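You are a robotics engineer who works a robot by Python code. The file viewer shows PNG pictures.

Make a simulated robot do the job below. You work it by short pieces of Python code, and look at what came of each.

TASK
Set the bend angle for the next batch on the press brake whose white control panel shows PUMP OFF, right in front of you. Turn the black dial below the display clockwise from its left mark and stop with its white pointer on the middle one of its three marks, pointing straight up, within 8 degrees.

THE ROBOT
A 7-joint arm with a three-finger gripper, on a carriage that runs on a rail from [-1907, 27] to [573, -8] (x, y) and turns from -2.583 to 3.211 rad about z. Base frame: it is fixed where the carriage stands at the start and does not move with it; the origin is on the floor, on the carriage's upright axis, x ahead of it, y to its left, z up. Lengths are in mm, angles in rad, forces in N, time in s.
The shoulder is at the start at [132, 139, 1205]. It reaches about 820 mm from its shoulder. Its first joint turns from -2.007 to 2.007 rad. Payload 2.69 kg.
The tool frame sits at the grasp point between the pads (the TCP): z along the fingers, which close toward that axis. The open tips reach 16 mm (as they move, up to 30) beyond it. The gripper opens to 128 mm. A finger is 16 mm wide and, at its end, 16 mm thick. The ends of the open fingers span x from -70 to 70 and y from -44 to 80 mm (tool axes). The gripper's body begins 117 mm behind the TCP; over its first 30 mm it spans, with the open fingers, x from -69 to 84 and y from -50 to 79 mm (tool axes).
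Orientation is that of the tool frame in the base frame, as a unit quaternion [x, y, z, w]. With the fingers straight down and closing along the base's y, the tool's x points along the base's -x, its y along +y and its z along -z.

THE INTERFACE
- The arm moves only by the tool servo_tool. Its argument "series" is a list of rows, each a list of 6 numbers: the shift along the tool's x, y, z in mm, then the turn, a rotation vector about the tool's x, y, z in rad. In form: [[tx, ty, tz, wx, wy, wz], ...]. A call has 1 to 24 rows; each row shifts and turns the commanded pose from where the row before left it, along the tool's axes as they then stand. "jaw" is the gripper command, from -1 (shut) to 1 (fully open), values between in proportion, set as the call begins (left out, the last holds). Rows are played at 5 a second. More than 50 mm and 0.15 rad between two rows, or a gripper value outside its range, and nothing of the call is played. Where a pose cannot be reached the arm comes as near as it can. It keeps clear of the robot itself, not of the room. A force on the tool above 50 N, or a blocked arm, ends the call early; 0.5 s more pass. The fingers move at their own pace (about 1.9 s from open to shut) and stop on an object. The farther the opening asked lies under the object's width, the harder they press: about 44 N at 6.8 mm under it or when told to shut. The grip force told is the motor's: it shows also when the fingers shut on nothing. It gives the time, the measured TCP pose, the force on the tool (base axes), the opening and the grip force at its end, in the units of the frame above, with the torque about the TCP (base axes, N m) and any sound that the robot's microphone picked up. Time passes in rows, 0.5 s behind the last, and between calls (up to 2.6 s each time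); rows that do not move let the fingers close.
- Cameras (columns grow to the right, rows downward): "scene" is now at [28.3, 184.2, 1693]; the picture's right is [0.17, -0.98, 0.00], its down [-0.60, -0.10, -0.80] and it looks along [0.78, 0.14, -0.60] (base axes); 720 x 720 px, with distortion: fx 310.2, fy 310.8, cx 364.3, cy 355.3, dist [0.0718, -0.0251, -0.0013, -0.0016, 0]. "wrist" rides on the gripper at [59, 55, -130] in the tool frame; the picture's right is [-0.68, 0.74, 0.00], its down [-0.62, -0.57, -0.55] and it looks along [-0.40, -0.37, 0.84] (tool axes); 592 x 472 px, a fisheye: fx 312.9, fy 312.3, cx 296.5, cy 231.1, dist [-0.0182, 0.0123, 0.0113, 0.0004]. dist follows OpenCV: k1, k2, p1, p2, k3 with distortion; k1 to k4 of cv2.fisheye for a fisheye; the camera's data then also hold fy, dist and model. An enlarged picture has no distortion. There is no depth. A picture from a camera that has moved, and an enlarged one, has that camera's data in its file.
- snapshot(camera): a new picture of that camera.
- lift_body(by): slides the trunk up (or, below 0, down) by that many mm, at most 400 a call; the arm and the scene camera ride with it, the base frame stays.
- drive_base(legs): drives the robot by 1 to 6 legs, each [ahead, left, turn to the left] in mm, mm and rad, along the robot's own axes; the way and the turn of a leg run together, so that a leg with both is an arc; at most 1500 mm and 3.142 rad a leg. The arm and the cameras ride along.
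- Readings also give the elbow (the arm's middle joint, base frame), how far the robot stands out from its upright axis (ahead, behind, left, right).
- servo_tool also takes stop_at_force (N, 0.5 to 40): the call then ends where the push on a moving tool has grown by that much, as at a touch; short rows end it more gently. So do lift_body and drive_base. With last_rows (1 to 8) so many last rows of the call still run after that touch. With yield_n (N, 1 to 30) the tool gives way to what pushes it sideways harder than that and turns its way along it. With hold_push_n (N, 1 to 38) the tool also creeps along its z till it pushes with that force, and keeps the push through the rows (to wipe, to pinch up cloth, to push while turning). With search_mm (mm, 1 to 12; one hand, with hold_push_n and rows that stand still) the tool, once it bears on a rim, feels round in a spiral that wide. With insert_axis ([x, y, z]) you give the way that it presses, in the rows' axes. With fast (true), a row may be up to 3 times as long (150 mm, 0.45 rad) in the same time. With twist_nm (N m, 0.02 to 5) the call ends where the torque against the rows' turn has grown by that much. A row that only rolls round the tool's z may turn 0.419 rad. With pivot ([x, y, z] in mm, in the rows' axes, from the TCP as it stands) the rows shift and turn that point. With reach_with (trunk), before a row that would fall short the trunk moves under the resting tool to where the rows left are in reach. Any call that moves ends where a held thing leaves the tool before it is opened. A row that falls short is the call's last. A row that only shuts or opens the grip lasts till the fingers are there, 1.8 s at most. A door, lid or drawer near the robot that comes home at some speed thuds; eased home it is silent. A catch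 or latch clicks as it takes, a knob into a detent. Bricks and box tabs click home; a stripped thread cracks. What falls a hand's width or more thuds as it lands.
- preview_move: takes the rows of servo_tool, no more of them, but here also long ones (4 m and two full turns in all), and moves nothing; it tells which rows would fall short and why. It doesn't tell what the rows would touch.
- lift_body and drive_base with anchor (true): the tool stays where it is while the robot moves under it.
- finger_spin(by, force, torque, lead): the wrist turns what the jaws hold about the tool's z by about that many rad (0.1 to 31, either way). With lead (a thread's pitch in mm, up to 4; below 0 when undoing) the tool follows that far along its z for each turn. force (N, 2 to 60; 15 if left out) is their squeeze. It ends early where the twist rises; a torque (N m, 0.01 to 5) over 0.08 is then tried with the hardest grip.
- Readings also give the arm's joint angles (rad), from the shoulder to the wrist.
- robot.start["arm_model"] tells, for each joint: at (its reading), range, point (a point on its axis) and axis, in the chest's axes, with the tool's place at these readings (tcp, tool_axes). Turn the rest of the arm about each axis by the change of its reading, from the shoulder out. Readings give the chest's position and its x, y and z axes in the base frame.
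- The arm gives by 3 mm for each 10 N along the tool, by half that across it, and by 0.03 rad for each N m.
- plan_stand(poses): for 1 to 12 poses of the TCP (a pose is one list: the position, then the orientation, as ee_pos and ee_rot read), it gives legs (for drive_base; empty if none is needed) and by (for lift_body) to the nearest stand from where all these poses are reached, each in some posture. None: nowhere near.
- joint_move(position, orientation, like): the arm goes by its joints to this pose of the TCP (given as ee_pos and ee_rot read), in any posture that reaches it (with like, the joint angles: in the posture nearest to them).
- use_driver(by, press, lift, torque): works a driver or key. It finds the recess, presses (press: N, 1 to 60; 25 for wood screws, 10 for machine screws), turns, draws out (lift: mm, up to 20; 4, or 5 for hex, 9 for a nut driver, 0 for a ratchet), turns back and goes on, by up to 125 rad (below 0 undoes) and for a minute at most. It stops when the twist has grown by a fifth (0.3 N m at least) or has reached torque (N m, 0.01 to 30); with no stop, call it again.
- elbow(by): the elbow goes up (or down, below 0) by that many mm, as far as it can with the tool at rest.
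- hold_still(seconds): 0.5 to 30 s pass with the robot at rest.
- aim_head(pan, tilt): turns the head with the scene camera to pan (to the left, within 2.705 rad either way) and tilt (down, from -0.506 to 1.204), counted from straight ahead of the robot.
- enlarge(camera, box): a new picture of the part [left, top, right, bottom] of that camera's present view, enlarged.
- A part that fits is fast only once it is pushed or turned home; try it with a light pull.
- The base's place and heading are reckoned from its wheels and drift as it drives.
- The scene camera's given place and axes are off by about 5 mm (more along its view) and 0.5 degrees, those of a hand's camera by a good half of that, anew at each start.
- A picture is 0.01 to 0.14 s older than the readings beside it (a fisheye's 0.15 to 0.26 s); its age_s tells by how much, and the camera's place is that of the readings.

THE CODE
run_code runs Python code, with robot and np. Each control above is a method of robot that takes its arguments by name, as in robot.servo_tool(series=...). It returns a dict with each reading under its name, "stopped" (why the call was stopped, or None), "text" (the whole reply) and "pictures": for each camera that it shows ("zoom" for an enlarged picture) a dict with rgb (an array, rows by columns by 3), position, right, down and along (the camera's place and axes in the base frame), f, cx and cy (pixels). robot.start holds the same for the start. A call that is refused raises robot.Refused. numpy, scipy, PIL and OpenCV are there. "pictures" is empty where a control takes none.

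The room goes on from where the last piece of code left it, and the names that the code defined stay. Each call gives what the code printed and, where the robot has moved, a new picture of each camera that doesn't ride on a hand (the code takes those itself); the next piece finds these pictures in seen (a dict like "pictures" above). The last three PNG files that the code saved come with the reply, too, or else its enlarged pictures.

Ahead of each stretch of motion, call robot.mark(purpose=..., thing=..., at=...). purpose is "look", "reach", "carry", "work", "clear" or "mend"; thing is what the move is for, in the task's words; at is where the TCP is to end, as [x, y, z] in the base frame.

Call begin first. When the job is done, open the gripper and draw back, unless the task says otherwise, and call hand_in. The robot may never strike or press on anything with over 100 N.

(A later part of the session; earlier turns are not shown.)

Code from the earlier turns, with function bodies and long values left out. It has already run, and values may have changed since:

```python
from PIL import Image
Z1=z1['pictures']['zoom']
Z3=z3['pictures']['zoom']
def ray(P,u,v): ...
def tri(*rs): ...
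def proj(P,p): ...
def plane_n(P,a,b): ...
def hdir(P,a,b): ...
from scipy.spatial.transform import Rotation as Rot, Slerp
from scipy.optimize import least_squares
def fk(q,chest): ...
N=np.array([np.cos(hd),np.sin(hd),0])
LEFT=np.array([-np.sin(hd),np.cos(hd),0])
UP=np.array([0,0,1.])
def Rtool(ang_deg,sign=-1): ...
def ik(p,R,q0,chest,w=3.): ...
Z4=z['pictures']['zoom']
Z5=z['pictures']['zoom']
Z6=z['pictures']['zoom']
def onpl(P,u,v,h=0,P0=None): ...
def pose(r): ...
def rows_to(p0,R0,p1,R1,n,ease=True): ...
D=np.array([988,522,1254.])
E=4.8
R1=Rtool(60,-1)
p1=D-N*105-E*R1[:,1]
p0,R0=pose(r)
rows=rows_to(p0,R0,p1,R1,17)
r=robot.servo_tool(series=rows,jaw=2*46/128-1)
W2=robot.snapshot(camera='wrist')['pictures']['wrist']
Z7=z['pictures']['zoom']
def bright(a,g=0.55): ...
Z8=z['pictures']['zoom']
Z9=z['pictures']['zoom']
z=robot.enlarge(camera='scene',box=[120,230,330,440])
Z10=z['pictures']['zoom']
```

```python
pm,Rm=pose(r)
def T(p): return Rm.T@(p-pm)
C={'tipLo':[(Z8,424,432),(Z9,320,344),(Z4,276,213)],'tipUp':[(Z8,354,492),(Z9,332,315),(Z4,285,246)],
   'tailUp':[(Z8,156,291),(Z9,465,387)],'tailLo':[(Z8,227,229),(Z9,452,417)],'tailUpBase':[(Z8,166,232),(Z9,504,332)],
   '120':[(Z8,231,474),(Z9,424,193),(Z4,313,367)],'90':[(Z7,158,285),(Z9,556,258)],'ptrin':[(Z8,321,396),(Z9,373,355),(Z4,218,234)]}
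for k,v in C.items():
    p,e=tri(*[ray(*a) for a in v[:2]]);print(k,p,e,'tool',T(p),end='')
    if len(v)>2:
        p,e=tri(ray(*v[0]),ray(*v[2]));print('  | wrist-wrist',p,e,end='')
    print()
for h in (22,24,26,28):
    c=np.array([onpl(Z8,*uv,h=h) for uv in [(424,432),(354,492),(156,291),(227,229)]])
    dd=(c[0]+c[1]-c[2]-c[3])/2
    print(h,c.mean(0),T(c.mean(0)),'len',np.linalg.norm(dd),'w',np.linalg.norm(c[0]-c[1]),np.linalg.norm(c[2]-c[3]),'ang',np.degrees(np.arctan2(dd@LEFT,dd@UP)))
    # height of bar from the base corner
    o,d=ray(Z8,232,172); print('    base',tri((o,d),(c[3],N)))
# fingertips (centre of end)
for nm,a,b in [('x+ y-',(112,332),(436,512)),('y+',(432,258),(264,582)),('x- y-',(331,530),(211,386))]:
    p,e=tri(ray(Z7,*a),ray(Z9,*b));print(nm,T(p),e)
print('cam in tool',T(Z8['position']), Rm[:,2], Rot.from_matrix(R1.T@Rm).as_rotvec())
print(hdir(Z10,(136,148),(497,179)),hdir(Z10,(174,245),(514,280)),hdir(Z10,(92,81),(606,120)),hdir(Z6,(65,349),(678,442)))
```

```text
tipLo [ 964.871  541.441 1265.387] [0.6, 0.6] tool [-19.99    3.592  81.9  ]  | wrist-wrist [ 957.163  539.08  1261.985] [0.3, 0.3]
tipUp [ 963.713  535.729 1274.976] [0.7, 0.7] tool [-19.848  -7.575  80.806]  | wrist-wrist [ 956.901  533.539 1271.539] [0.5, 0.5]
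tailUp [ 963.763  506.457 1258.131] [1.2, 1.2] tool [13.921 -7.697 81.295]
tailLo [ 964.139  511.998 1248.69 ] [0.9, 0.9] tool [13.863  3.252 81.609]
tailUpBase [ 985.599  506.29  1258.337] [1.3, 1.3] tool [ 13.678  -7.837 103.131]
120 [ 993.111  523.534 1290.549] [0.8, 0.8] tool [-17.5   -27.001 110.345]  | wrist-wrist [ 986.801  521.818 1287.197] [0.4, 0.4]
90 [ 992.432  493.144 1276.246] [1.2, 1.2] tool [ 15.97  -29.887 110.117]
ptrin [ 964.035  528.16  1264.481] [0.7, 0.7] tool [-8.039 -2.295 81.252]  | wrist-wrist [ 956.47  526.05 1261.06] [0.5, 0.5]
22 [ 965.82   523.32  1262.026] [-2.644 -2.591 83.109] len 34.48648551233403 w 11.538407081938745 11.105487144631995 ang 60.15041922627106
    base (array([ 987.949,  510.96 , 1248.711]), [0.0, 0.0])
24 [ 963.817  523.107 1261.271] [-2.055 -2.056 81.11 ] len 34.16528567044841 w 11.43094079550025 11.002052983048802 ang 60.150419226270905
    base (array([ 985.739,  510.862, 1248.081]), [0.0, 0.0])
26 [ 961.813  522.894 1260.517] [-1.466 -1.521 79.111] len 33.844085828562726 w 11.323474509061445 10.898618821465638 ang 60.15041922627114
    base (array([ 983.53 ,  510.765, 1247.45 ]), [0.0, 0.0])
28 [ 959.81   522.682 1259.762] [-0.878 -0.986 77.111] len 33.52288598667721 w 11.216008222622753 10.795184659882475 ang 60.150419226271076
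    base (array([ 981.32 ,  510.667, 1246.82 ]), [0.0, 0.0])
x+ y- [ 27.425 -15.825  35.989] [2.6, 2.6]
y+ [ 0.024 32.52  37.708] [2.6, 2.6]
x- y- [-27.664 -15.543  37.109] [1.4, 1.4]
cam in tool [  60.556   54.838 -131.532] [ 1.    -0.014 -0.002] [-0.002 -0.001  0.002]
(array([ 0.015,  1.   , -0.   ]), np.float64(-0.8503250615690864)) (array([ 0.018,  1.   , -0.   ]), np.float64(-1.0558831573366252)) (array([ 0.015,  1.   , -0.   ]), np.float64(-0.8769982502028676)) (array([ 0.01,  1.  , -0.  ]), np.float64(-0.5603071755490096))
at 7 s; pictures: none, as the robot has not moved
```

```python
import cv2
from PIL import ImageDraw
def tealmask(a):
    a=a.astype(float);return ((a[...,1]-a[...,0])/(a[...,1]+a[...,0]+1)>0.09).astype(np.uint8)
def outline(P,c,rad):
    cs,_=cv2.findContours(tealmask(P['rgb']),cv2.RETR_EXTERNAL,cv2.CHAIN_APPROX_NONE)
    pts=np.vstack([k[:,0] for k in cs if len(k)>60]).astype(float)
    pts=pts[(np.linalg.norm(pts-c,axis=1)<rad)&(pts[:,1]<P['rgb'].shape[0]-3)]
    return pts[::3]
FA=np.radians([-30,90,210])
OL=[(Z7,'w',0,outline(Z7,(112,332),68)),(Z7,'w',1,outline(Z7,(425,262),56)),(Z7,'w',2,outline(Z7,(331,530),70)),
    (Z9,'s',0,outline(Z9,(436,512),58)),(Z9,'s',1,outline(Z9,(264,582),90)),(Z9,'s',2,outline(Z9,(211,386),68))]
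OBS={'tipLo':[(Z8,'w',1,424,432),(Z9,'s',1,320,344),(Z4,'w',1,276,213)],'tipUp':[(Z8,'w',1,354,492),(Z9,'s',1,332,315),(Z4,'w',1,285,246)],
 'tailUp':[(Z8,'w',1,156,291),(Z9,'s',1,465,387)],'tailLo':[(Z8,'w',1,227,229),(Z9,'s',1,452,417),(Z1,'w',0,260,235)],
 'tailUpBase':[(Z8,'w',1,166,232),(Z9,'s',1,504,332)],'tipUpBase':[(Z4,'w',1,301,290),(Z9,'s',1,375,263)],
 '120':[(Z8,'w',1,231,474),(Z9,'s',1,424,193),(Z4,'w',1,313,367),(Z1,'w',0,361,318),(Z3,'s',0,379,455)],
 '90':[(Z7,'w',1,158,285),(Z9,'s',1,556,258),(Z1,'w',0,277,306),(Z3,'s',0,444,489)],
 '135':[(Z9,'s',1,317,231),(Z4,'w',1,391,275),(Z1,'w',0,396,274)],
 'ANGLE':[(Z7,'w',1,337,142),(Z1,'w',0,266,220)],
 'dispBR':[(Z10,'s',1,514,280),(Z5,'w',1,380,505),(Z1,'w',0,391,443),(Z3,'s',0,443,343)]}
keys=list(OBS)
def cray(P,c,st,u,v,x):
    o,d=ray(P,u,v);A=np.column_stack([P['right'],P['down'],P['along']]);e=x[0:6] if c=='w' else x[6:12]
    o=o+A@e[:3];d=Rot.from_rotvec(A@e[3:]).apply(d)
    if st==0:
        Rb=Rot.from_rotvec([0,0,x[14]]);o=Rb.apply(o)+[x[12],x[13],0];d=Rb.apply(d)
    return o,d
def sdf_min(o,d,c,zt,rad,rho):
    t0=((c+[0,0,zt-8])-o)@d; ts=t0+np.linspace(-45,30,301); q=o+ts[:,None]*d-c
    a=np.hypot(q[:,0],q[:,1])-(rad-rho); b=q[:,2]-(zt-rho)
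    return (np.minimum(np.maximum(a,b),0)+np.hypot(np.maximum(a,0),np.maximum(b,0))-rho).min()
sig=np.r_[2,2,3,[.004]*3,3.5,3.5,6,[.007]*3,3,3,.006,1,1,1]
def res(x):
    out=list(x[:18]/sig)+[(x[18]-28.5)/1.5,(x[19]-31.25)/1,(x[20]-8)/.5,(x[21]-4)/3]
    X=x[22:].reshape(-1,3)
    for k,p in zip(keys,X):
        for P,c,st,u,v in OBS[k]:
            o,d=cray(P,c,st,u,v,x);out+=list(np.cross(p-o,d)/(0.0009*np.linalg.norm(p-o)))
    for P,c,i,pts in OL:
        cc=x[19]*np.array([np.cos(FA[i]),np.sin(FA[i]),0])
        for u,v in pts[::2]:
            o,d=cray(P,c,1,u,v,x);out.append(sdf_min(T(o)-x[15:18],Rm.T@d,cc,x[18],x[20],x[21])/0.6)
    return np.array(out)
x0=np.r_[np.zeros(18),29,31.25,8,4,np.concatenate([tri(*[ray(a[0],a[3],a[4]) for a in OBS[k]])[0] for k in keys])]
sol=least_squares(res,x0,x_scale=np.r_[sig,np.ones(len(x0)-18)],loss='soft_l1',max_nfev=40)
XB=sol.x;print(sol.cost,XB[:22])
PT=dict(zip(keys,XB[22:].reshape(-1,3)))
for k in keys: print(k,PT[k],T(PT[k])-XB[15:18])
ctr=np.mean([PT[k] for k in keys[:4]],0);print('bar top centre',ctr,T(ctr)-XB[15:18])
```

```text
330.63891419789934 [ 0.971  1.038 -0.629  0.002  0.004 -0.001  1.45   7.191  0.236  0.001
 -0.003  0.007  1.901  0.457 -0.002  0.65   1.284 -0.279 27.865 30.906
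  7.783 -8.75 ]
tipLo [ 959.565  541.785 1262.748] [-19.544   4.734  76.873]
tipUp [ 958.996  536.219 1272.352] [-19.543  -6.37   76.366]
tailUp [ 959.209  507.088 1255.741] [13.985 -6.623 77.016]
tailLo [ 959.264  512.682 1246.486] [13.792  4.191 77.008]
tailUpBase [ 981.041  506.871 1255.939] [13.789 -6.78  98.848]
tipUpBase [ 983.143  536.84  1270.894] [-19.662  -4.663 100.504]
120 [ 988.917  524.349 1287.98 ] [-17.51  -25.677 106.424]
90 [ 987.884  494.054 1273.606] [ 15.917 -28.456 105.84 ]
135 [ 991.752  555.778 1272.105] [-36.76    3.843 108.844]
ANGLE [ 988.031  523.985 1230.053] [ 11.892  24.237 105.641]
dispBR [ 986.836  488.505 1342.595] [-13.899 -90.916 104.752]
bar top centre [ 959.259  524.443 1259.332] [-2.827 -1.017 76.816]
at 7 s; pictures: none, as the robot has not moved
```

```python
rr=res(XB);print(rr[:22]);n=22
for k in keys:
    m=3*len(OBS[k]);print(k,np.linalg.norm(rr[n:n+m].reshape(-1,3),axis=1));n+=m
for P,c,i,pts in OL:
    m=len(pts[::2]);print(c,i,np.round(rr[n:n+m],1));n+=m
for P,nm in((Z7,'o7.png'),(Z9,'o9.png')):
    im=Image.fromarray(P['rgb']).copy();dr=ImageDraw.Draw(im)
    for Q,c,i,pts in OL:
        if Q is P:
            for u,v in pts: dr.ellipse([u-1,v-1,u+1,v+1],fill='red')
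    im.save(nm)
```

```text
[ 0.485  0.519 -0.21   0.602  1.052 -0.356  0.414  2.055  0.039  0.156
 -0.465  0.933  0.634  0.152 -0.258  0.65   1.284 -0.279 -0.424 -0.344
 -0.434 -4.25 ]
tipLo [0.071 1.103 0.63 ]
tipUp [0.342 0.613 0.485]
tailUp [0.047 0.176]
tailLo [0.263 0.438 0.598]
tailUpBase [0.114 0.399]
tipUpBase [0.185 0.316]
120 [0.258 0.698 0.095 1.076 0.576]
90 [0.086 0.317 0.557 0.748]
135 [0.423 0.489 0.681]
ANGLE [0.251 1.303]
dispBR [0.787 0.572 0.161 0.146]
w 0 [ 0.1 -0.2 -0.2 -0.1 -0.2 -0.  -0.2 -0.   0.   0.3  0.4  0.4  0.5 -0.5
 -0.4 -0.5 -0.3 -0.5 -0.4 -0.3 -0.3 -0.4 -0.1 -0.2 -0.2 -0.2 -0.1 -0.2
 -0.1]
w 1 [  0.3   0.1   0.2   0.3   0.2   0.1  -0.    0.   -0.1  -0.2  -0.1  -0.3
  -0.3  -0.4  -0.6 -11.2 -12.6 -11.4  -9.8  -7.8  -6.   -4.1  -2.3  -0.1
   0.2   0.2   0.2   0.1   0.3   0.2   0.3]
w 2 [ 0.3  0.2  0.   0.1 -0.1 -0.3 -0.3 -0.6 -0.6 -0.8 -0.8 -0.5 -0.2 -0.2
 -0.2  0.   0.2  0.1  0.3 -0.1  0.1  0.4  0.1  0.2  0.3  0.4  0.2  0.2
  0.2  0.3]
s 0 [-0.3 -0.4 -0.1  0.3 -0.1  0.1 -0.  -0.3 -0.4 -0.4 -0.5 -0.6 -1.  -0.6
 -0.7 -0.6 -0.3 -0.4 -0.4 -0.4 -0.3 -0.5 -0.4 -0.4]
s 1 [ 0.4  0.4  0.7  0.7  0.8  0.6  0.7  0.8  0.6  0.7  0.8  0.6 -1.2 -1.4
 -1.2 -1.1 -1.2 -1.3 -1.2 -1.3 -1.2 -1.3 -1.2 -1.  -0.7 -0.5 -0.3  0.
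 -0.   0.   0.1  0.2  0.2  0.4 14.8 13.4 12.2 10.7  9.8  9.2  9.9 10.9
 12.5 11.4 10.5  9.6  9.4  9.3  9.4  9.5  9.6 17.3 14.5 13.2 12.2 12.8
 14.2]
s 2 [ 0.  -0.4 -0.2 -0.  -0.1  0.1  0.   0.2 -0.5 -0.3 -0.3 -0.3 -0.3 -0.3
 -0.4 -0.3 -0.2 -0.1  0.1  0.1  0.4  0.1  0.1  0.1  0.  -0.1]
at 7 s; pictures: o7.png, o9.png
```

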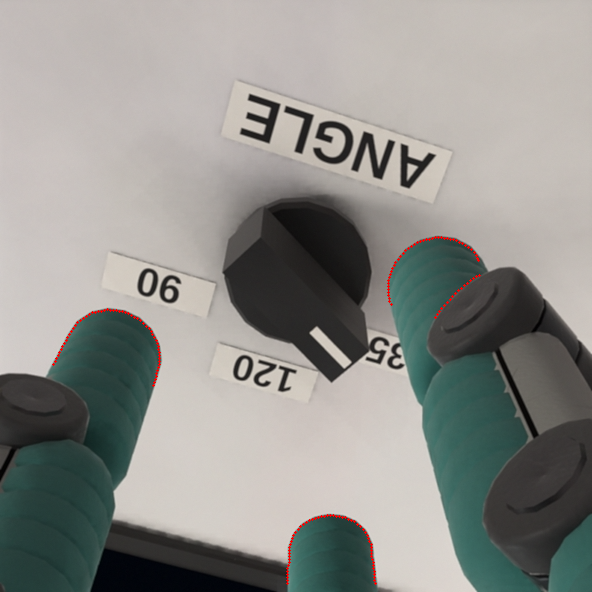

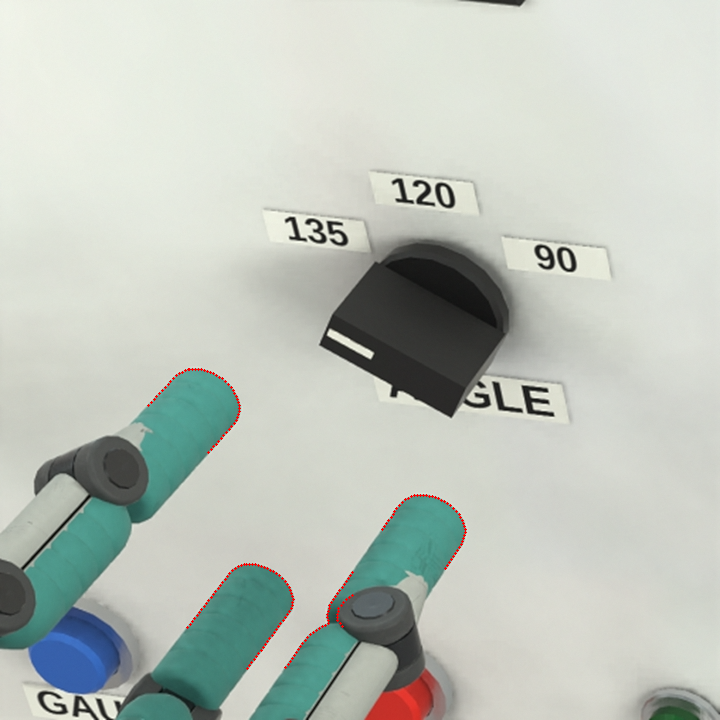

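```python
p=OL[1][3]; OL[1]=OL[1][:3]+(p[~((p[:,0]>425)&(p[:,1]>268))],)
p=OL[4][3]; OL[4]=OL[4][:3]+(p[(p[:,0]+0.75*p[:,1])<770],)
x0=XB.copy();x0[21]=2
lb=np.full(len(x0),-np.inf);ub=-lb;lb[21]=0;ub[21]=7.5
sol=least_squares(res,x0,x_scale=np.r_[sig,np.ones(len(x0)-18)],loss='soft_l1',max_nfev=40,bounds=(lb,ub))
XB=sol.x;print(sol.cost,XB[:22])
PT=dict(zip(keys,XB[22:].reshape(-1,3)))
for k in keys: print(k,PT[k],T(PT[k])-XB[15:18])
ctr=np.mean([PT[k] for k in keys[:4]],0);print('bar top centre',ctr,T(ctr)-XB[15:18])
```

```text
10.15385481648733 [ 0.731  1.131 -2.283  0.     0.001 -0.001  1.295  1.561 -9.663 -0.004
  0.002 -0.002  1.014  0.366 -0.001  1.149  0.834  0.042 28.6   31.228
  7.76   2.155]
tipLo [ 959.529  541.109 1263.267] [-19.718   4.394  76.524]
tipUp [ 958.938  535.503 1272.946] [-19.72   -6.793  75.996]
tailUp [ 959.21   506.182 1256.177] [14.05  -7.004 76.707]
tailLo [ 959.227  511.829 1246.84 ] [13.853  3.905 76.661]
tailUpBase [ 981.16   505.922 1256.416] [13.87  -7.22  98.659]
tipUpBase [ 982.183  535.617 1272.07 ] [-19.681  -5.849  99.238]
120 [ 988.902  523.494 1288.702] [-17.632 -26.281 106.097]
90 [ 988.162  492.987 1274.289] [ 15.994 -29.131 105.81 ]
135 [ 991.211  554.786 1272.903] [-36.794   3.102 107.995]
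ANGLE [ 988.228  523.214 1230.382] [ 11.891  24.016 105.527]
dispBR [ 987.554  487.992 1343.433] [-14.384 -91.445 105.155]
bar top centre [ 959.226  523.656 1259.808] [-2.884 -1.374 76.472]
at 7 s; pictures: none, as the robot has not moved
```

```python
E=4.5
dl=np.array([-2.9,-1.4-E,64.5])
fz=np.array([.10,.17,.19,.19,.17,.12,.06]); fl=np.array([.2,.33,.3,.17,0,0,0])
rows=[[float(dl[0]*a),float(dl[1]*a),float(dl[2]*b),0,0,0] for a,b in zip(fl,fz)]
tgt=pm+Rm@dl
robot.mark(purpose='reach',thing='black dial below the display',at=[float(x) for x in tgt])
r=robot.servo_tool(series=rows,stop_at_force=8)
print(r['text'])
z=robot.enlarge(camera='wrist',box=[216,115,376,275]); Z11=z['pictures']['zoom'];print(z['text'],Z11['position'],Rm.T@(Z11['position']-Z8['position']))
bright(Z11['rgb']).save('z11.png')
z=robot.enlarge(camera='scene',box=[222,312,292,382]); Z12=z['pictures']['zoom'];print(z['text'])
bright(Z12['rgb'],.7).save('z12.png')
```

```text
time_s: 10.0
ee_pos: [946.6, 519.3, 1265.1]
ee_rot: [-0.349, 0.616, -0.358, 0.608]
force: [0.7, 0.0, -0.8]
torque: [0.0, -0.04, -0.03]
width: 46.5
gripper_force: 0.1
joint angles: [-0.951, -0.311, 0.791, 1.545, -2.258, 1.632, 0.822]
elbow: [611.5, 341.9, 1404.8]
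joints allow a turn about the tool's z of: [2.967, -3.84]
trunk travel left (down, up): [-842.0, 148.0]
robot x, y, heading: [390.9, -6.2, 0.007]
stands out: [589.0, 2510.0, 598.0, 218.0]
chest position: [390.4, -5.8, 1225.3]
chest axes: [[1.0, 0.0044, -0.0001], [-0.0044, 1.0, 0.0], [0.0001, 0.0, 1.0]]
head pan, tilt: [0.173, 0.649]
3.43 times; it has an f, cx and cy of its own [ 815.6  497.3 1188.7] [-1.941 -7.905 64.925]
10.37 times; it has an f, cx and cy of its own
at 10 s; pictures: scene, z11.png, z12.png
```

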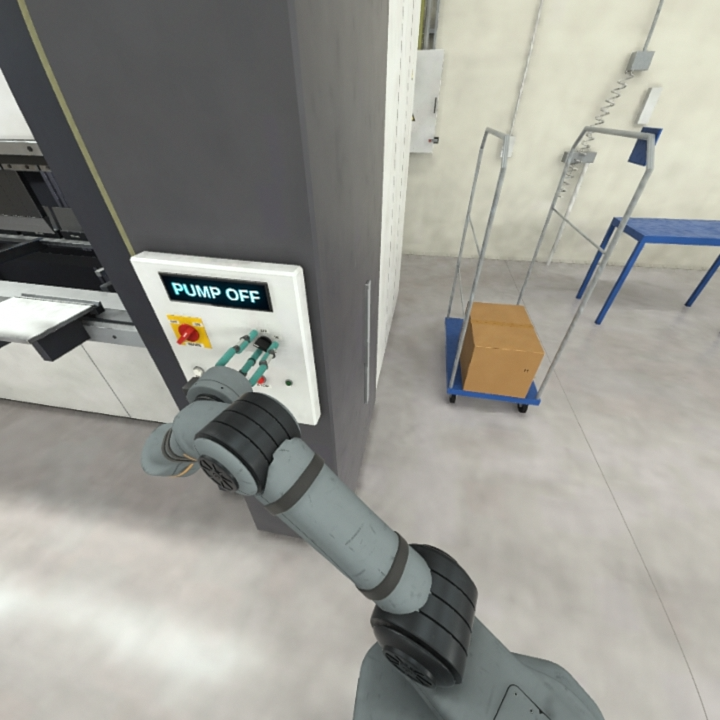

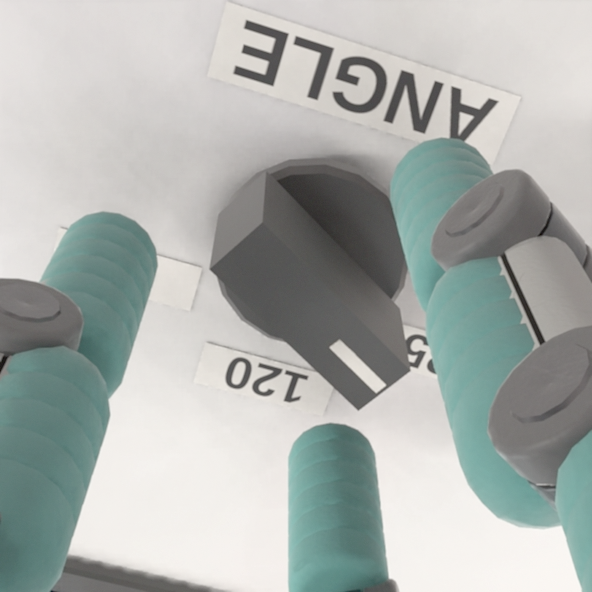

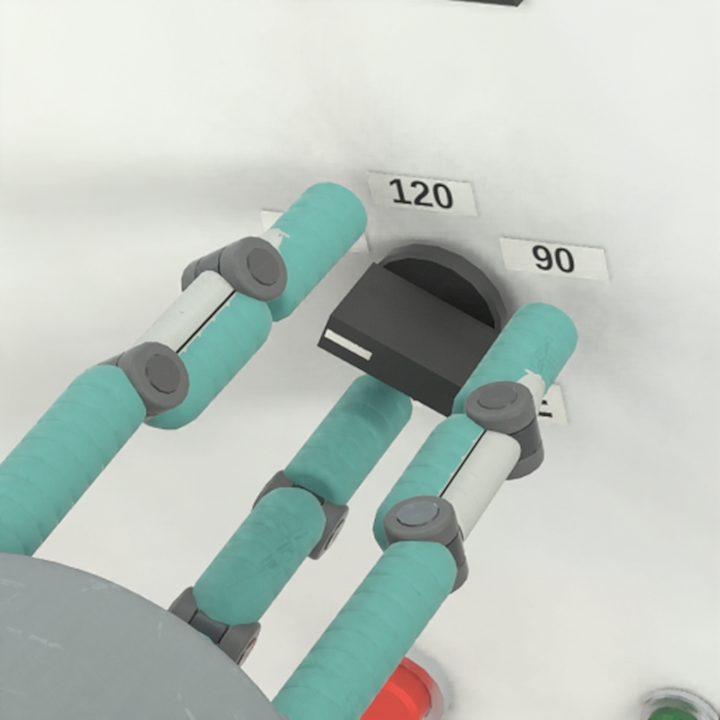

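```python
def toolray(P,u,v):
    Q=dict(Z8);Q.update(f=P['f'],cx=P['cx'],cy=P['cy'])
    o,d=cray(Q,'w',1,u,v,XB);return T(o)-XB[15:18],Rm.T@d
def bar_in_tool(P,uvs,zs):
    for zt in zs:
        c=np.array([(lambda o,d:o+d*(zt-o[2])/d[2])(*toolray(P,*uv)) for uv in uvs])
        dd=(c[0]+c[1]-c[2]-c[3])/2
        print(zt,c.mean(0),'len',round(np.linalg.norm(dd),2),'ang',round(np.degrees(np.arctan2(-dd[1],-dd[0])),2))
bar_in_tool(Z8,[(424,432),(354,492),(156,291),(227,229)],[76.5])
bar_in_tool(Z11,[(410,369),(359,410),(210,267),(263,222)],[10,11,12,13,14])
```

```text
76.5 [-2.973 -1.378 76.5  ] len 33.83 ang -0.4
10 [ 2.861  6.851 10.   ] len 33.0 ang -0.22
11 [ 2.471  6.518 11.   ] len 33.23 ang -0.22
12 [ 2.08   6.186 12.   ] len 33.46 ang -0.22
13 [ 1.69   5.854 13.   ] len 33.69 ang -0.22
14 [ 1.299  5.521 14.   ] len 33.92 ang -0.22
at 10 s; pictures: none, as the robot has not moved
```

```python
OL2=[(0,outline(Z12,(549,320),45)),(2,outline(Z12,(338,199),60))]
cam_t=toolray(Z8,0,0)[0]
def res2(x):
    t=x[:3];Rr=Rot.from_rotvec(x[3:6]);out=list((x[3:6]-Rot.from_matrix(Rm.T@pose(r)[1]).as_rotvec())/.003)
    for k,uv in zip(['tipLo','tipUp','tailUp','tailLo','120','ANGLE'],[(410,369),(359,410),(210,267),(263,222),(266,379),(364,86)]):
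        p=Rr.inv().apply(T(PT[k])-XB[15:18]-t);o,d=toolray(Z11,*uv);out+=list(np.cross(p-o,d)/.25)
    for i,pts in OL2:
        cc=XB[19]*np.array([np.cos(FA[i]),np.sin(FA[i]),0])
        for u,v in pts[::2]:
            o,d=cray(Z9,'s',1,u+2.3,v,XB);out.append(sdf_min(Rr.inv().apply(T(o)-XB[15:18]-t),Rr.inv().apply(Rm.T@d),cc,XB[18],XB[20],XB[21])/.6)
    return np.array(out)
s2=least_squares(res2,np.r_[dl,0,0,0],x_scale=[1,1,1,.003,.003,.003],loss='soft_l1');print(s2.cost,s2.x)
print('bar top centre in tool',Rot.from_rotvec(s2.x[3:]).inv().apply(T(ctr)-XB[15:18]-s2.x[:3]))
print('measured move',T(pose(r)[0]))
```

```text
20.42411189454146 [-3.853 -7.084 63.048 -0.002  0.002  0.003]
bar top centre in tool [ 0.962  5.677 13.438]
measured move [-0.461 -7.374 63.941]
at 10 s; pictures: none, as the robot has not moved
```

```python
p,R=pose(r)
robot.mark(purpose='reach',thing='black dial below the display',at=[float(x) for x in p+R@[1.1,0.9,1.0]])
r=robot.servo_tool(series=[[1.1,0.9,1.0,0,0,0]]+[[0]*6]*3,jaw=2*16/128-1)
print(r['text'])
z=robot.enlarge(camera='wrist',box=[216,115,376,275]); Z13=z['pictures']['zoom']
bright(Z13['rgb']).save('z13.png')
z=robot.enlarge(camera='scene',box=[222,312,292,382]); Z14=z['pictures']['zoom']
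bright(Z14['rgb'],.7).save('z14.png')
```

```text
time_s: 11.3
ee_pos: [948.9, 518.9, 1261.8]
ee_rot: [-0.344, 0.617, -0.36, 0.609]
force: [0.5, -2.5, 1.9]
mean force: [0.39, -1.52, 0.77]
torque: [0.02, -0.06, -0.1]
width: 19.9
gripper_force: 20.1
joint angles: [-0.949, -0.311, 0.801, 1.539, -2.262, 1.637, 0.829]
elbow: [610.6, 341.2, 1398.0]
joints allow a turn about the tool's z of: [2.967, -3.84]
trunk travel left (down, up): [-842.0, 148.0]
robot x, y, heading: [390.9, -6.2, 0.005]
stands out: [590.0, 2510.0, 597.0, 219.0]
chest position: [390.7, -6.1, 1224.9]
chest axes: [[1.0, 0.0043, 0.0002], [-0.0043, 1.0, 0.0006], [-0.0001, -0.0006, 1.0]]
head pan, tilt: [0.173, 0.649]
at 11 s; pictures: scene, z13.png, z14.png
```

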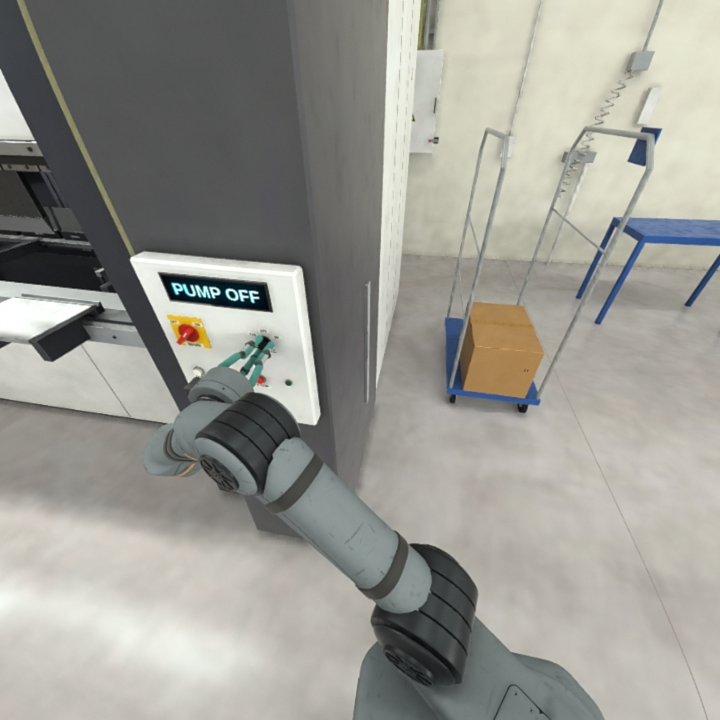

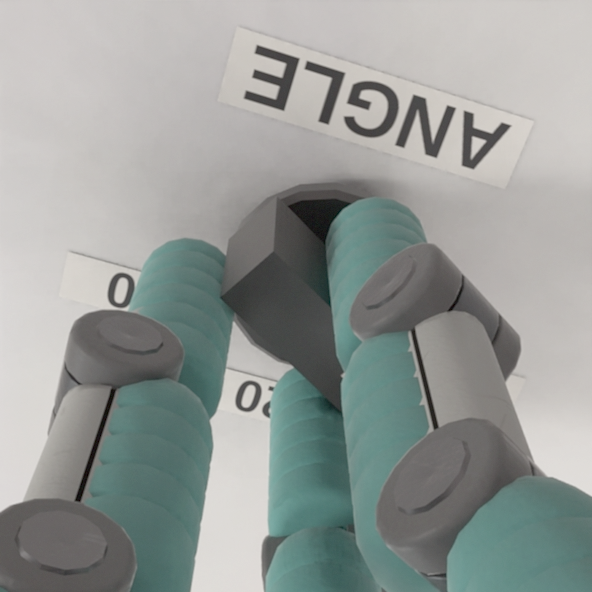

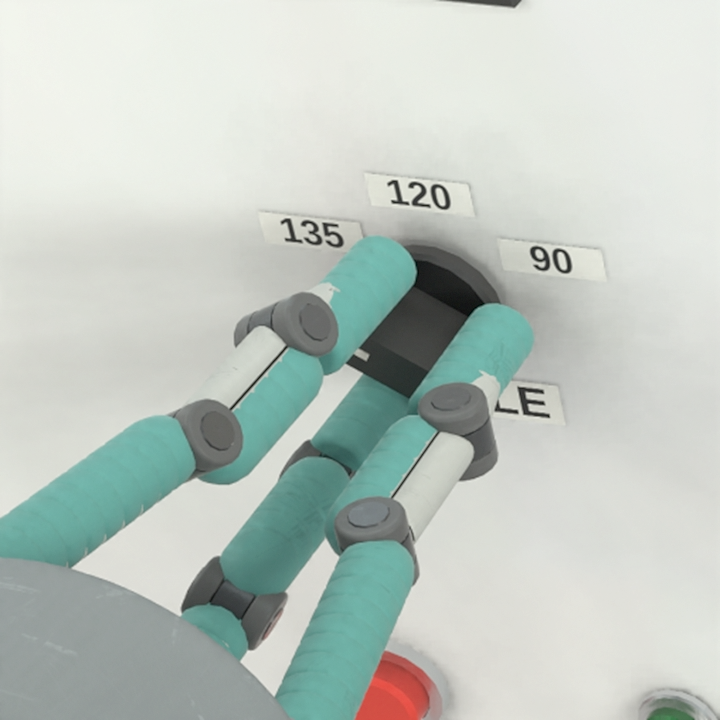

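```python
for zt in (11,12,13):
    c=np.array([(lambda o,d:o+d*(zt-o[2])/d[2])(*toolray(Z13,*uv)) for uv in [(220,295),(273,250)]]);print(zt,c.mean(0)-[16.9,0,0])
p,R=pose(r)
def tool_ang(R): return np.degrees(np.arctan2(-R[:,0]@LEFT,-R[:,0]@UP))
print(tool_ang(R),R.T@N)
v=np.array([.4,.8,1,1,1,1,1,1,1,1,.7,.35]);v=v/v.sum()
rows=[[0,0,0,0,0,float(np.radians(60)*a)] for a in v]
print(robot.preview_move(series=rows)['text'])
```

```text
11 [-1.969  4.461 11.   ]
12 [-2.274  4.115 12.   ]
13 [-2.579  3.768 13.   ]
59.7290859955101 [-0.008  0.006  1.   ]
every row is in reach
at 11 s; pictures: scene
```

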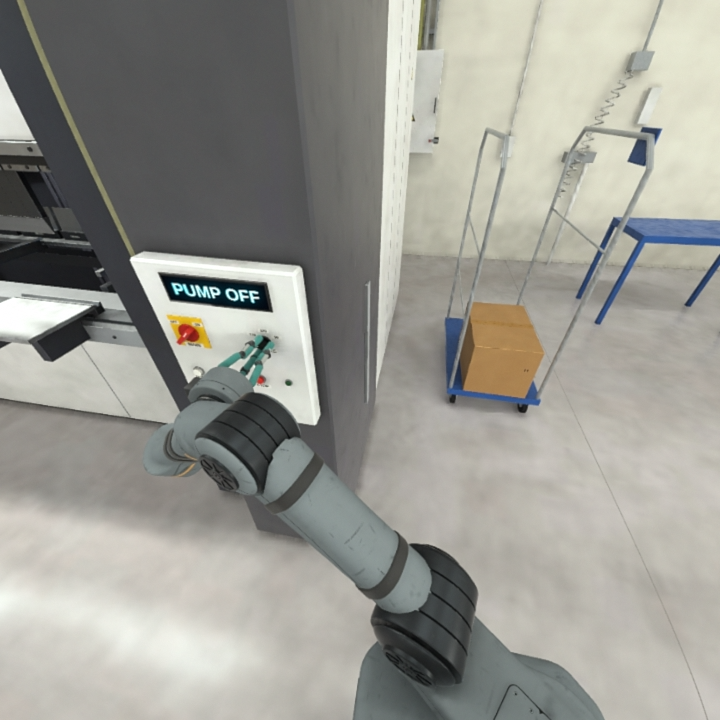

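```python
piv=np.array([-1.8,4.3,20.]); Rz=Rot.from_rotvec([0,0,np.radians(60)]).as_matrix()
robot.mark(purpose='work',thing='black dial below the display',at=[float(x) for x in p+R@(piv-Rz@piv)])
r=robot.servo_tool(series=rows,pivot=[float(x) for x in piv],twist_nm=1.0)
print(r['text']);print(tool_ang(pose(r)[1]))
z=robot.enlarge(camera='wrist',box=[216,115,376,275]); Z15=z['pictures']['zoom']
bright(Z15['rgb']).save('z15.png')
z=robot.enlarge(camera='scene',box=[222,312,292,382]); Z16=z['pictures']['zoom']
bright(Z16['rgb'],.7).save('z16.png')
```

```text
time_s: 14.1
ee_pos: [948.8, 516.7, 1252.2]
ee_rot: [0.007, 0.713, -0.012, 0.701]
force: [-2.7, -4.7, -3.0]
torque: [-0.03, 0.18, -0.13]
width: 16.6
gripper_force: 5.2
joint angles: [-0.812, -0.496, 0.834, 1.489, -2.22, 1.665, 1.824]
elbow: [617.2, 337.1, 1393.0]
joints allow a turn about the tool's z of: [1.92, -4.887]
trunk travel left (down, up): [-842.0, 148.0]
robot x, y, heading: [390.9, -6.2, 0.007]
stands out: [590.0, 2510.0, 603.0, 218.0]
chest position: [391.0, -5.7, 1225.1]
chest axes: [[1.0, 0.0044, -0.0006], [-0.0044, 1.0, 0.0], [0.0006, 0.0, 1.0]]
head pan, tilt: [0.173, 0.649]
0.40740248984076505
at 14 s; pictures: scene, z15.png, z16.png
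```

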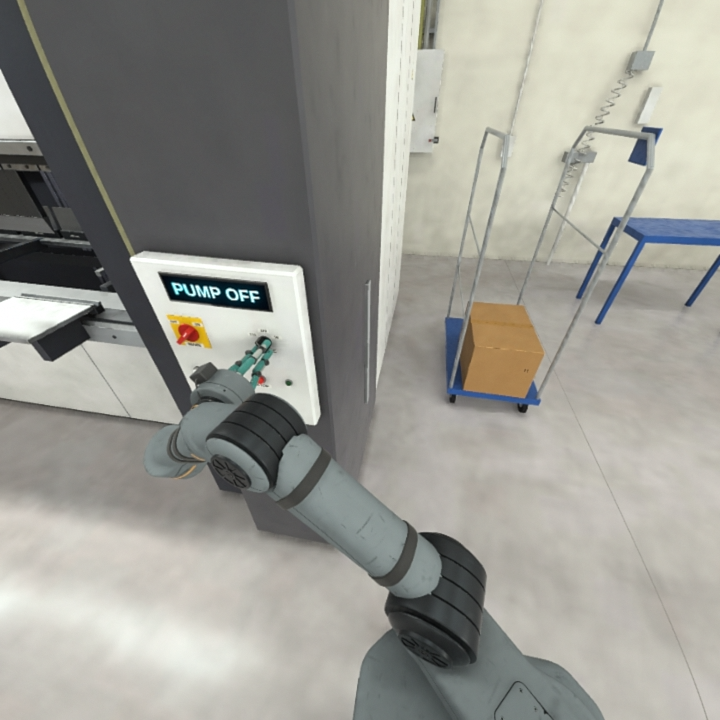

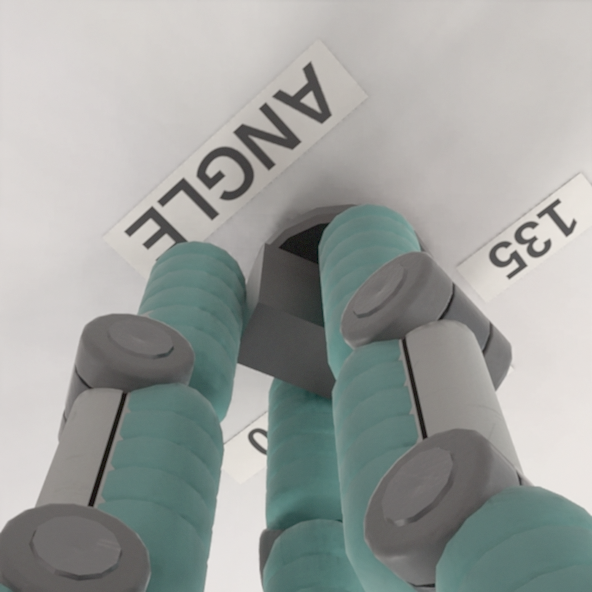

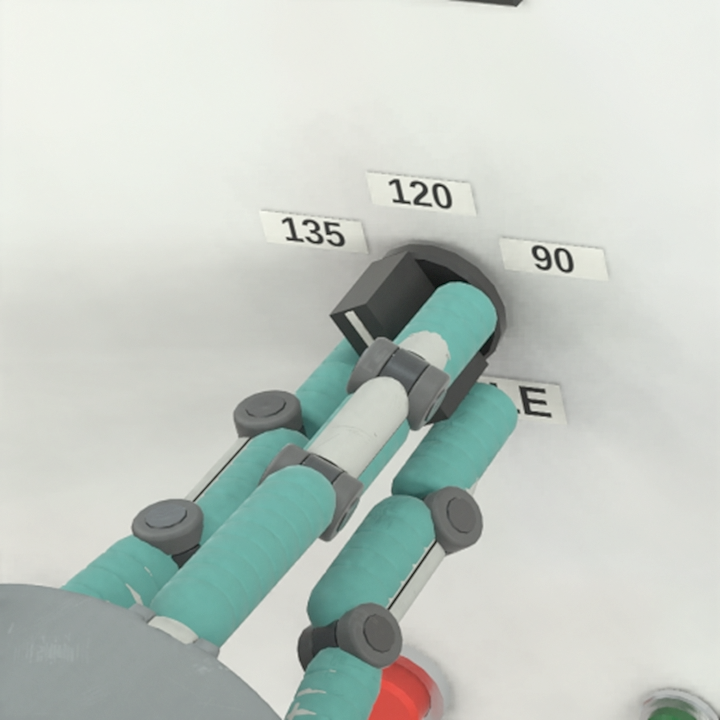

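```python
def scene_on(P,u,v,h=0,du=0,dv=0):
    Q=dict(Z9);Q.update(f=P['f'],cx=P['cx'],cy=P['cy'])
    o,d=cray(Q,'s',1,u+du,v+dv,XB);return o+d*(((ctr+N*h)-o)@N)/(d@N)
def pl(p): return np.array([(p-ctr)@LEFT,(p-ctr)@UP])
a=pl(scene_on(Z16,330,315,du=3,dv=-1));b=pl(scene_on(Z16,366,302,du=3,dv=-1));m=(a+b)/2
print(a,b,np.linalg.norm(m),'angle',np.degrees(np.arctan2(*m)))
def tz(P,uv,zt):
    o,d=toolray(P,*uv);return o+d*(zt-o[2])/d[2]
for zt in (11,12,13):
    A=tz(Z15,(257,303),zt);B=tz(Z15,(324,327),zt);Cc=tz(Z15,(239,363),zt);Dd=tz(Z15,(331,399),zt)
    u=(B-A)/np.linalg.norm(B-A);u2=(Dd-Cc)/np.linalg.norm(Dd-Cc)
    nn=np.array([-u[1],u[0],0]);nn*=np.sign(nn@(Cc-A))
    print(zt,A,u,u2,'w',nn@(Cc-A),'centre',A+u*16.9+nn*5.5,np.degrees(np.arctan2(u[1],-u[0])),np.degrees(np.arctan2(u2[1],-u2[0])))
p,R=pose(r);print('force in tool',R.T@r['force'],'torque',R.T@r['torque'])
z=robot.enlarge(camera='wrist',box=[256,160,346,250]); Z17=z['pictures']['zoom']
bright(Z17['rgb']).save('z17.png')
```

```text
[11.237 13.103] [ 1.276 18.09 ] 16.804933465432573 angle 21.858902358767555
11 [10.295  2.243 11.   ] [-0.901  0.434  0.   ] [-0.92   0.392  0.   ] w 10.651251979417827 centre [-7.317  4.63  11.   ] 25.745071429214345 23.09473469475488
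12 [ 9.958  1.882 12.   ] [-0.901  0.434  0.   ] [-0.92   0.392  0.   ] w 10.724655756480136 centre [-7.653  4.268 12.   ] 25.74507142921437 23.09473469475488
13 [ 9.622  1.52  13.   ] [-0.901  0.434 -0.   ] [-0.92   0.392  0.   ] w 10.798059533542444 centre [-7.99   3.907 13.   ] 25.745071429214413 23.094734694754866
force in tool [ 3.078 -4.749 -2.521] torque [ 0.129  0.18  -0.033]
at 14 s; pictures: z17.png
```

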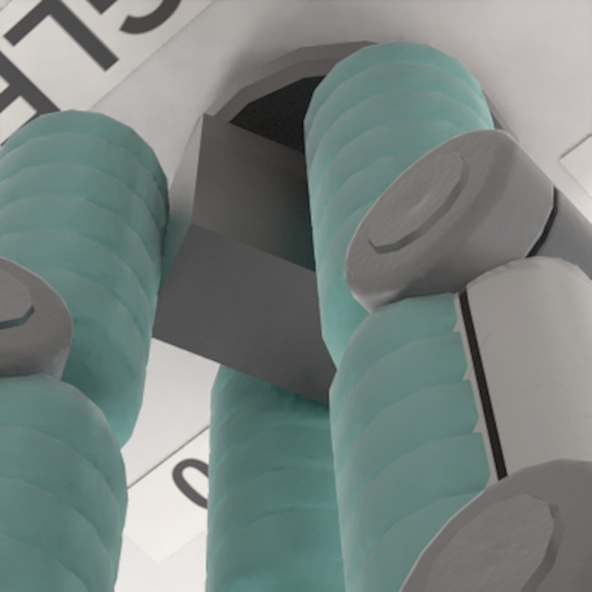

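```python
robot.mark(purpose='mend',thing='black dial below the display',at=[float(x) for x in p+R@[0.8,-0.7,0]])
r=robot.servo_tool(series=[[0.8,-0.7,0,0,0,0],[0]*6],jaw=-1)
print(r['text']);p,R=pose(r);print(tool_ang(R),'force in tool',R.T@r['force'],'torque',R.T@r['torque'])
z=robot.enlarge(camera='wrist',box=[256,160,346,250]); Z18=z['pictures']['zoom']
bright(Z18['rgb']).save('z18.png')
z=robot.enlarge(camera='scene',box=[222,312,292,382]); Z19=z['pictures']['zoom']
bright(Z19['rgb'],.7).save('z19.png')
```

```text
time_s: 14.7
ee_pos: [948.5, 516.7, 1252.2]
ee_rot: [0.005, 0.711, -0.011, 0.703]
force: [0.2, -2.3, -5.1]
torque: [0.01, 0.17, -0.08]
width: 15.7
gripper_force: 26.6
joint angles: [-0.808, -0.499, 0.834, 1.497, -2.229, 1.669, 1.831]
elbow: [617.2, 337.1, 1393.0]
joints allow a turn about the tool's z of: [1.92, -4.887]
trunk travel left (down, up): [-842.0, 148.0]
robot x, y, heading: [390.9, -6.2, 0.007]
stands out: [590.0, 2510.0, 603.0, 219.0]
chest position: [391.4, -5.3, 1225.1]
chest axes: [[1.0, 0.0044, -0.001], [-0.0044, 1.0, -0.0004], [0.001, 0.0004, 1.0]]
head pan, tilt: [0.173, 0.649]
0.4890689232693124 force in tool [ 5.116 -2.251  0.309] torque [0.078 0.171 0.007]
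at 15 s; pictures: scene, z18.png, z19.png
```

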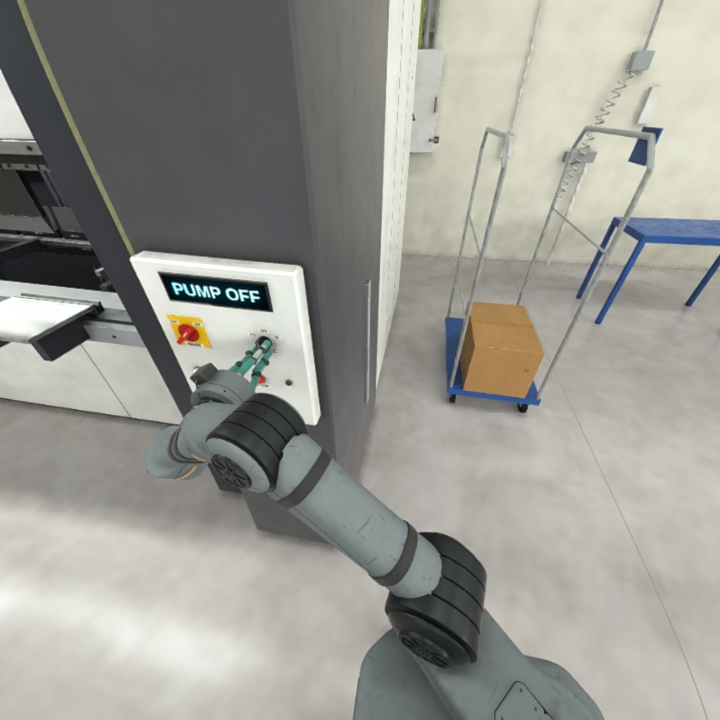

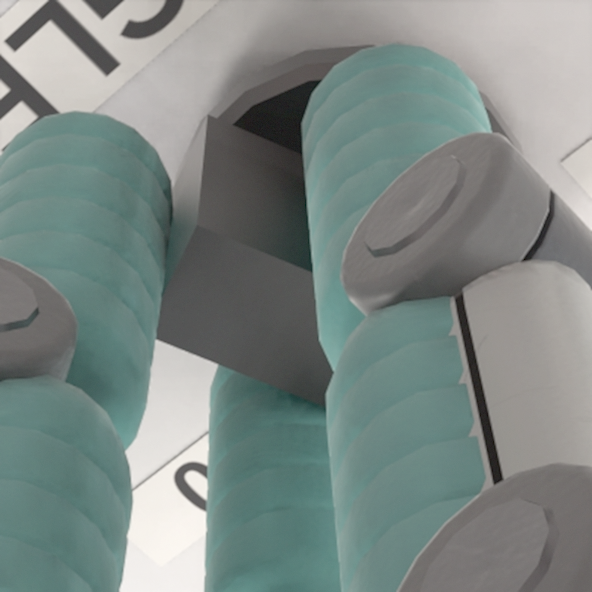

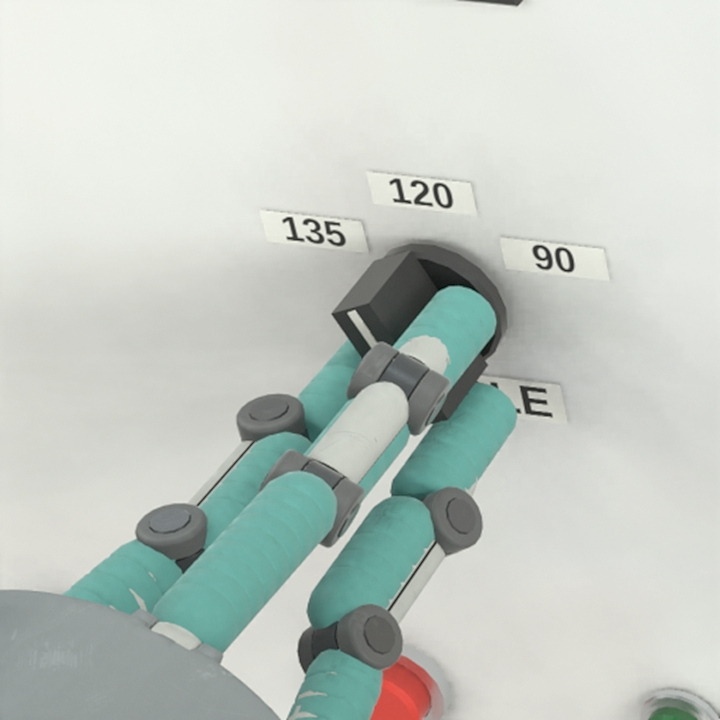

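```python
piv=np.array([-7.9,4.3,20.]); ang=np.radians(22.5); Rz=Rot.from_rotvec([0,0,ang]).as_matrix()
v=np.array([.5,1,1,1,.8,.4]);v/=v.sum()
robot.mark(purpose='work',thing='black dial below the display',at=[float(x) for x in p+R@(piv-Rz@piv)])
r=robot.servo_tool(series=[[0,0,0,0,0,float(ang*a)] for a in v],pivot=[float(x) for x in piv],twist_nm=1.0)
print(r['text']);p,R=pose(r);print(tool_ang(R),'force in tool',R.T@r['force'],'torque',R.T@r['torque'])
z=robot.enlarge(camera='wrist',box=[256,160,346,250]); Z20=z['pictures']['zoom']
bright(Z20['rgb']).save('z20.png')
z=robot.enlarge(camera='scene',box=[222,312,292,382]); Z21=z['pictures']['zoom']
bright(Z21['rgb'],.7).save('z21.png')
```

```text
time_s: 16.3
ee_pos: [949.3, 519.7, 1250.7]
ee_rot: [0.143, 0.697, 0.127, 0.691]
force: [-1.2, -5.1, -8.7]
torque: [-0.01, -0.02, 0.13]
width: 15.7
gripper_force: 43.5
joint angles: [-0.806, -0.504, 0.846, 1.48, -2.231, 1.67, 2.22]
elbow: [619.2, 341.4, 1387.4]
joints allow a turn about the tool's z of: [1.571, -5.236]
trunk travel left (down, up): [-842.0, 148.0]
robot x, y, heading: [390.9, -6.2, 0.007]
stands out: [590.0, 2510.0, 625.0, 218.0]
chest position: [391.5, -5.3, 1225.2]
chest axes: [[1.0, 0.0044, -0.0011], [-0.0044, 1.0, -0.0004], [0.0011, 0.0004, 1.0]]
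head pan, tilt: [0.173, 0.649]
heard: click
-22.012856272639635 force in tool [ 6.158 -8.015 -0.985] torque [-0.128  0.03  -0.011]
at 16 s; pictures: scene, z20.png, z21.png
```

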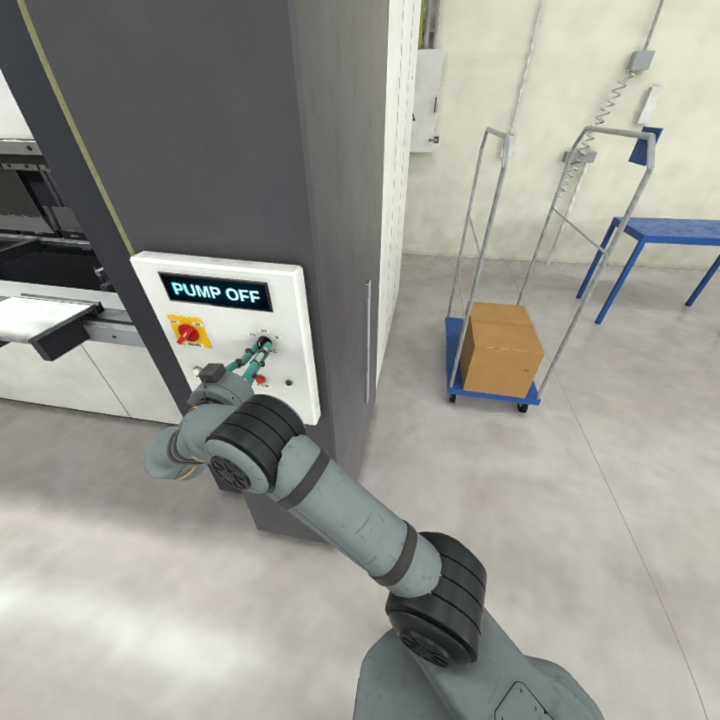

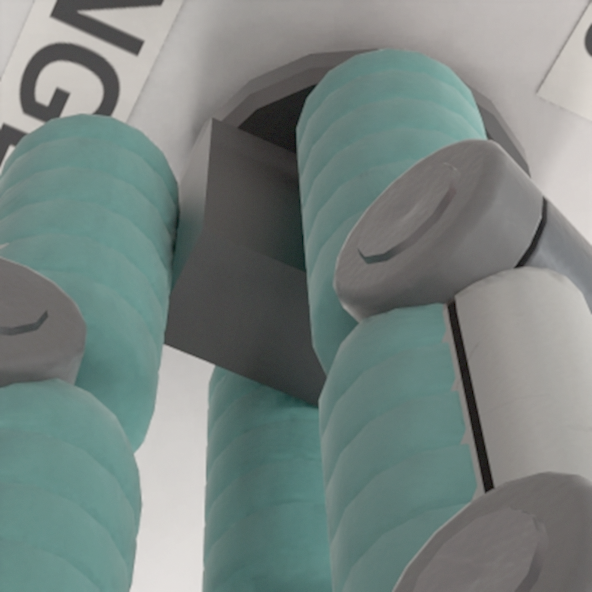

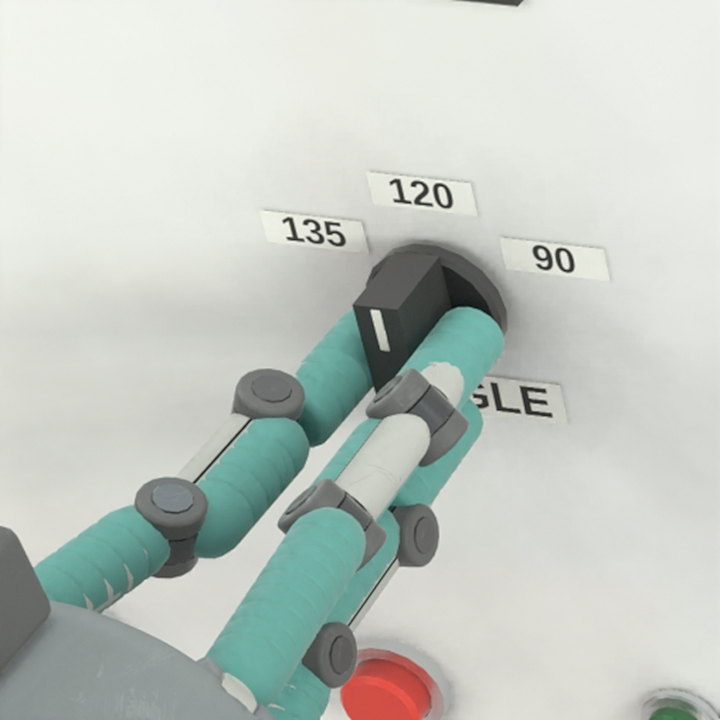

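```python
a=pl(scene_on(Z21,353,304,du=2,dv=-1));b=pl(scene_on(Z21,395,309,du=2,dv=-1));m=(a+b)/2
print(a,b,np.linalg.norm(m),'angle from tip',np.degrees(np.arctan2(*m)))
e=a-pl(scene_on(Z21,376,390,du=2,dv=-1));print('edge',np.degrees(np.arctan2(*e)))
e=pl(scene_on(Z21,374.5,310))-pl(scene_on(Z21,385,350));print('pointer',np.degrees(np.arctan2(*e)))
u=tz(Z20,(318,407),12)-tz(Z20,(166,342),12);print('wrist',np.degrees(np.arctan2(u[1],-u[0]))+tool_ang(R))
```

```text
[ 4.942 17.035] [-5.356 17.053] 17.045277655647375 angle from tip -0.6949456852957926
edge 0.9238446852625085
pointer 0.8762948401742472
wrist -0.9159301650106997
at 16 s; pictures: none, as the robot has not moved
```

```python
rows=[[0.4,-0.5,0,0,0,0],[0.4,-0.5,-0.2,0,0,0],[0,0,-0.6,0,0,0]]+[[0,0,-d,0,0,0] for d in (2,8,20,30,30,26,16,7)]
robot.mark(purpose='clear',thing='black dial below the display',at=[float(x) for x in p+R@np.array(rows)[:,:3].sum(0)])
r=robot.servo_tool(series=rows,jaw=1)
print(r['text'])
z=robot.enlarge(camera='wrist',box=[246,90,366,210]); Z22=z['pictures']['zoom']
bright(Z22['rgb']).save('z22.png')
z=robot.enlarge(camera='scene',box=[222,312,292,382]); Z23=z['pictures']['zoom']
bright(Z23['rgb'],.7).save('z23.png')
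z=robot.enlarge(camera='scene',box=[120,230,330,440]); Z24=z['pictures']['zoom']
Image.fromarray(Z24['rgb']).save('z24.png')
```

```text
time_s: 20.7
ee_pos: [808.4, 523.5, 1254.6]
ee_rot: [0.144, 0.693, 0.132, 0.694]
force: [-0.1, -0.3, -0.4]
torque: [0.01, 0.02, -0.04]
width: 128.4
gripper_force: 0.0
joint angles: [-0.941, -0.658, 0.77, 1.646, -2.169, 1.955, 2.169]
elbow: [536.8, 345.8, 1409.1]
joints allow a turn about the tool's z of: [1.745, -5.236]
trunk travel left (down, up): [-842.0, 148.0]
robot x, y, heading: [390.9, -6.2, 0.007]
stands out: [439.0, 2510.0, 627.0, 219.0]
chest position: [390.9, -5.8, 1224.3]
chest axes: [[1.0, 0.0044, 0.0002], [-0.0044, 1.0, -0.0001], [-0.0002, 0.0001, 1.0]]
head pan, tilt: [0.173, 0.649]
at 21 s; pictures: scene, z22.png, z23.png, z24.png
```

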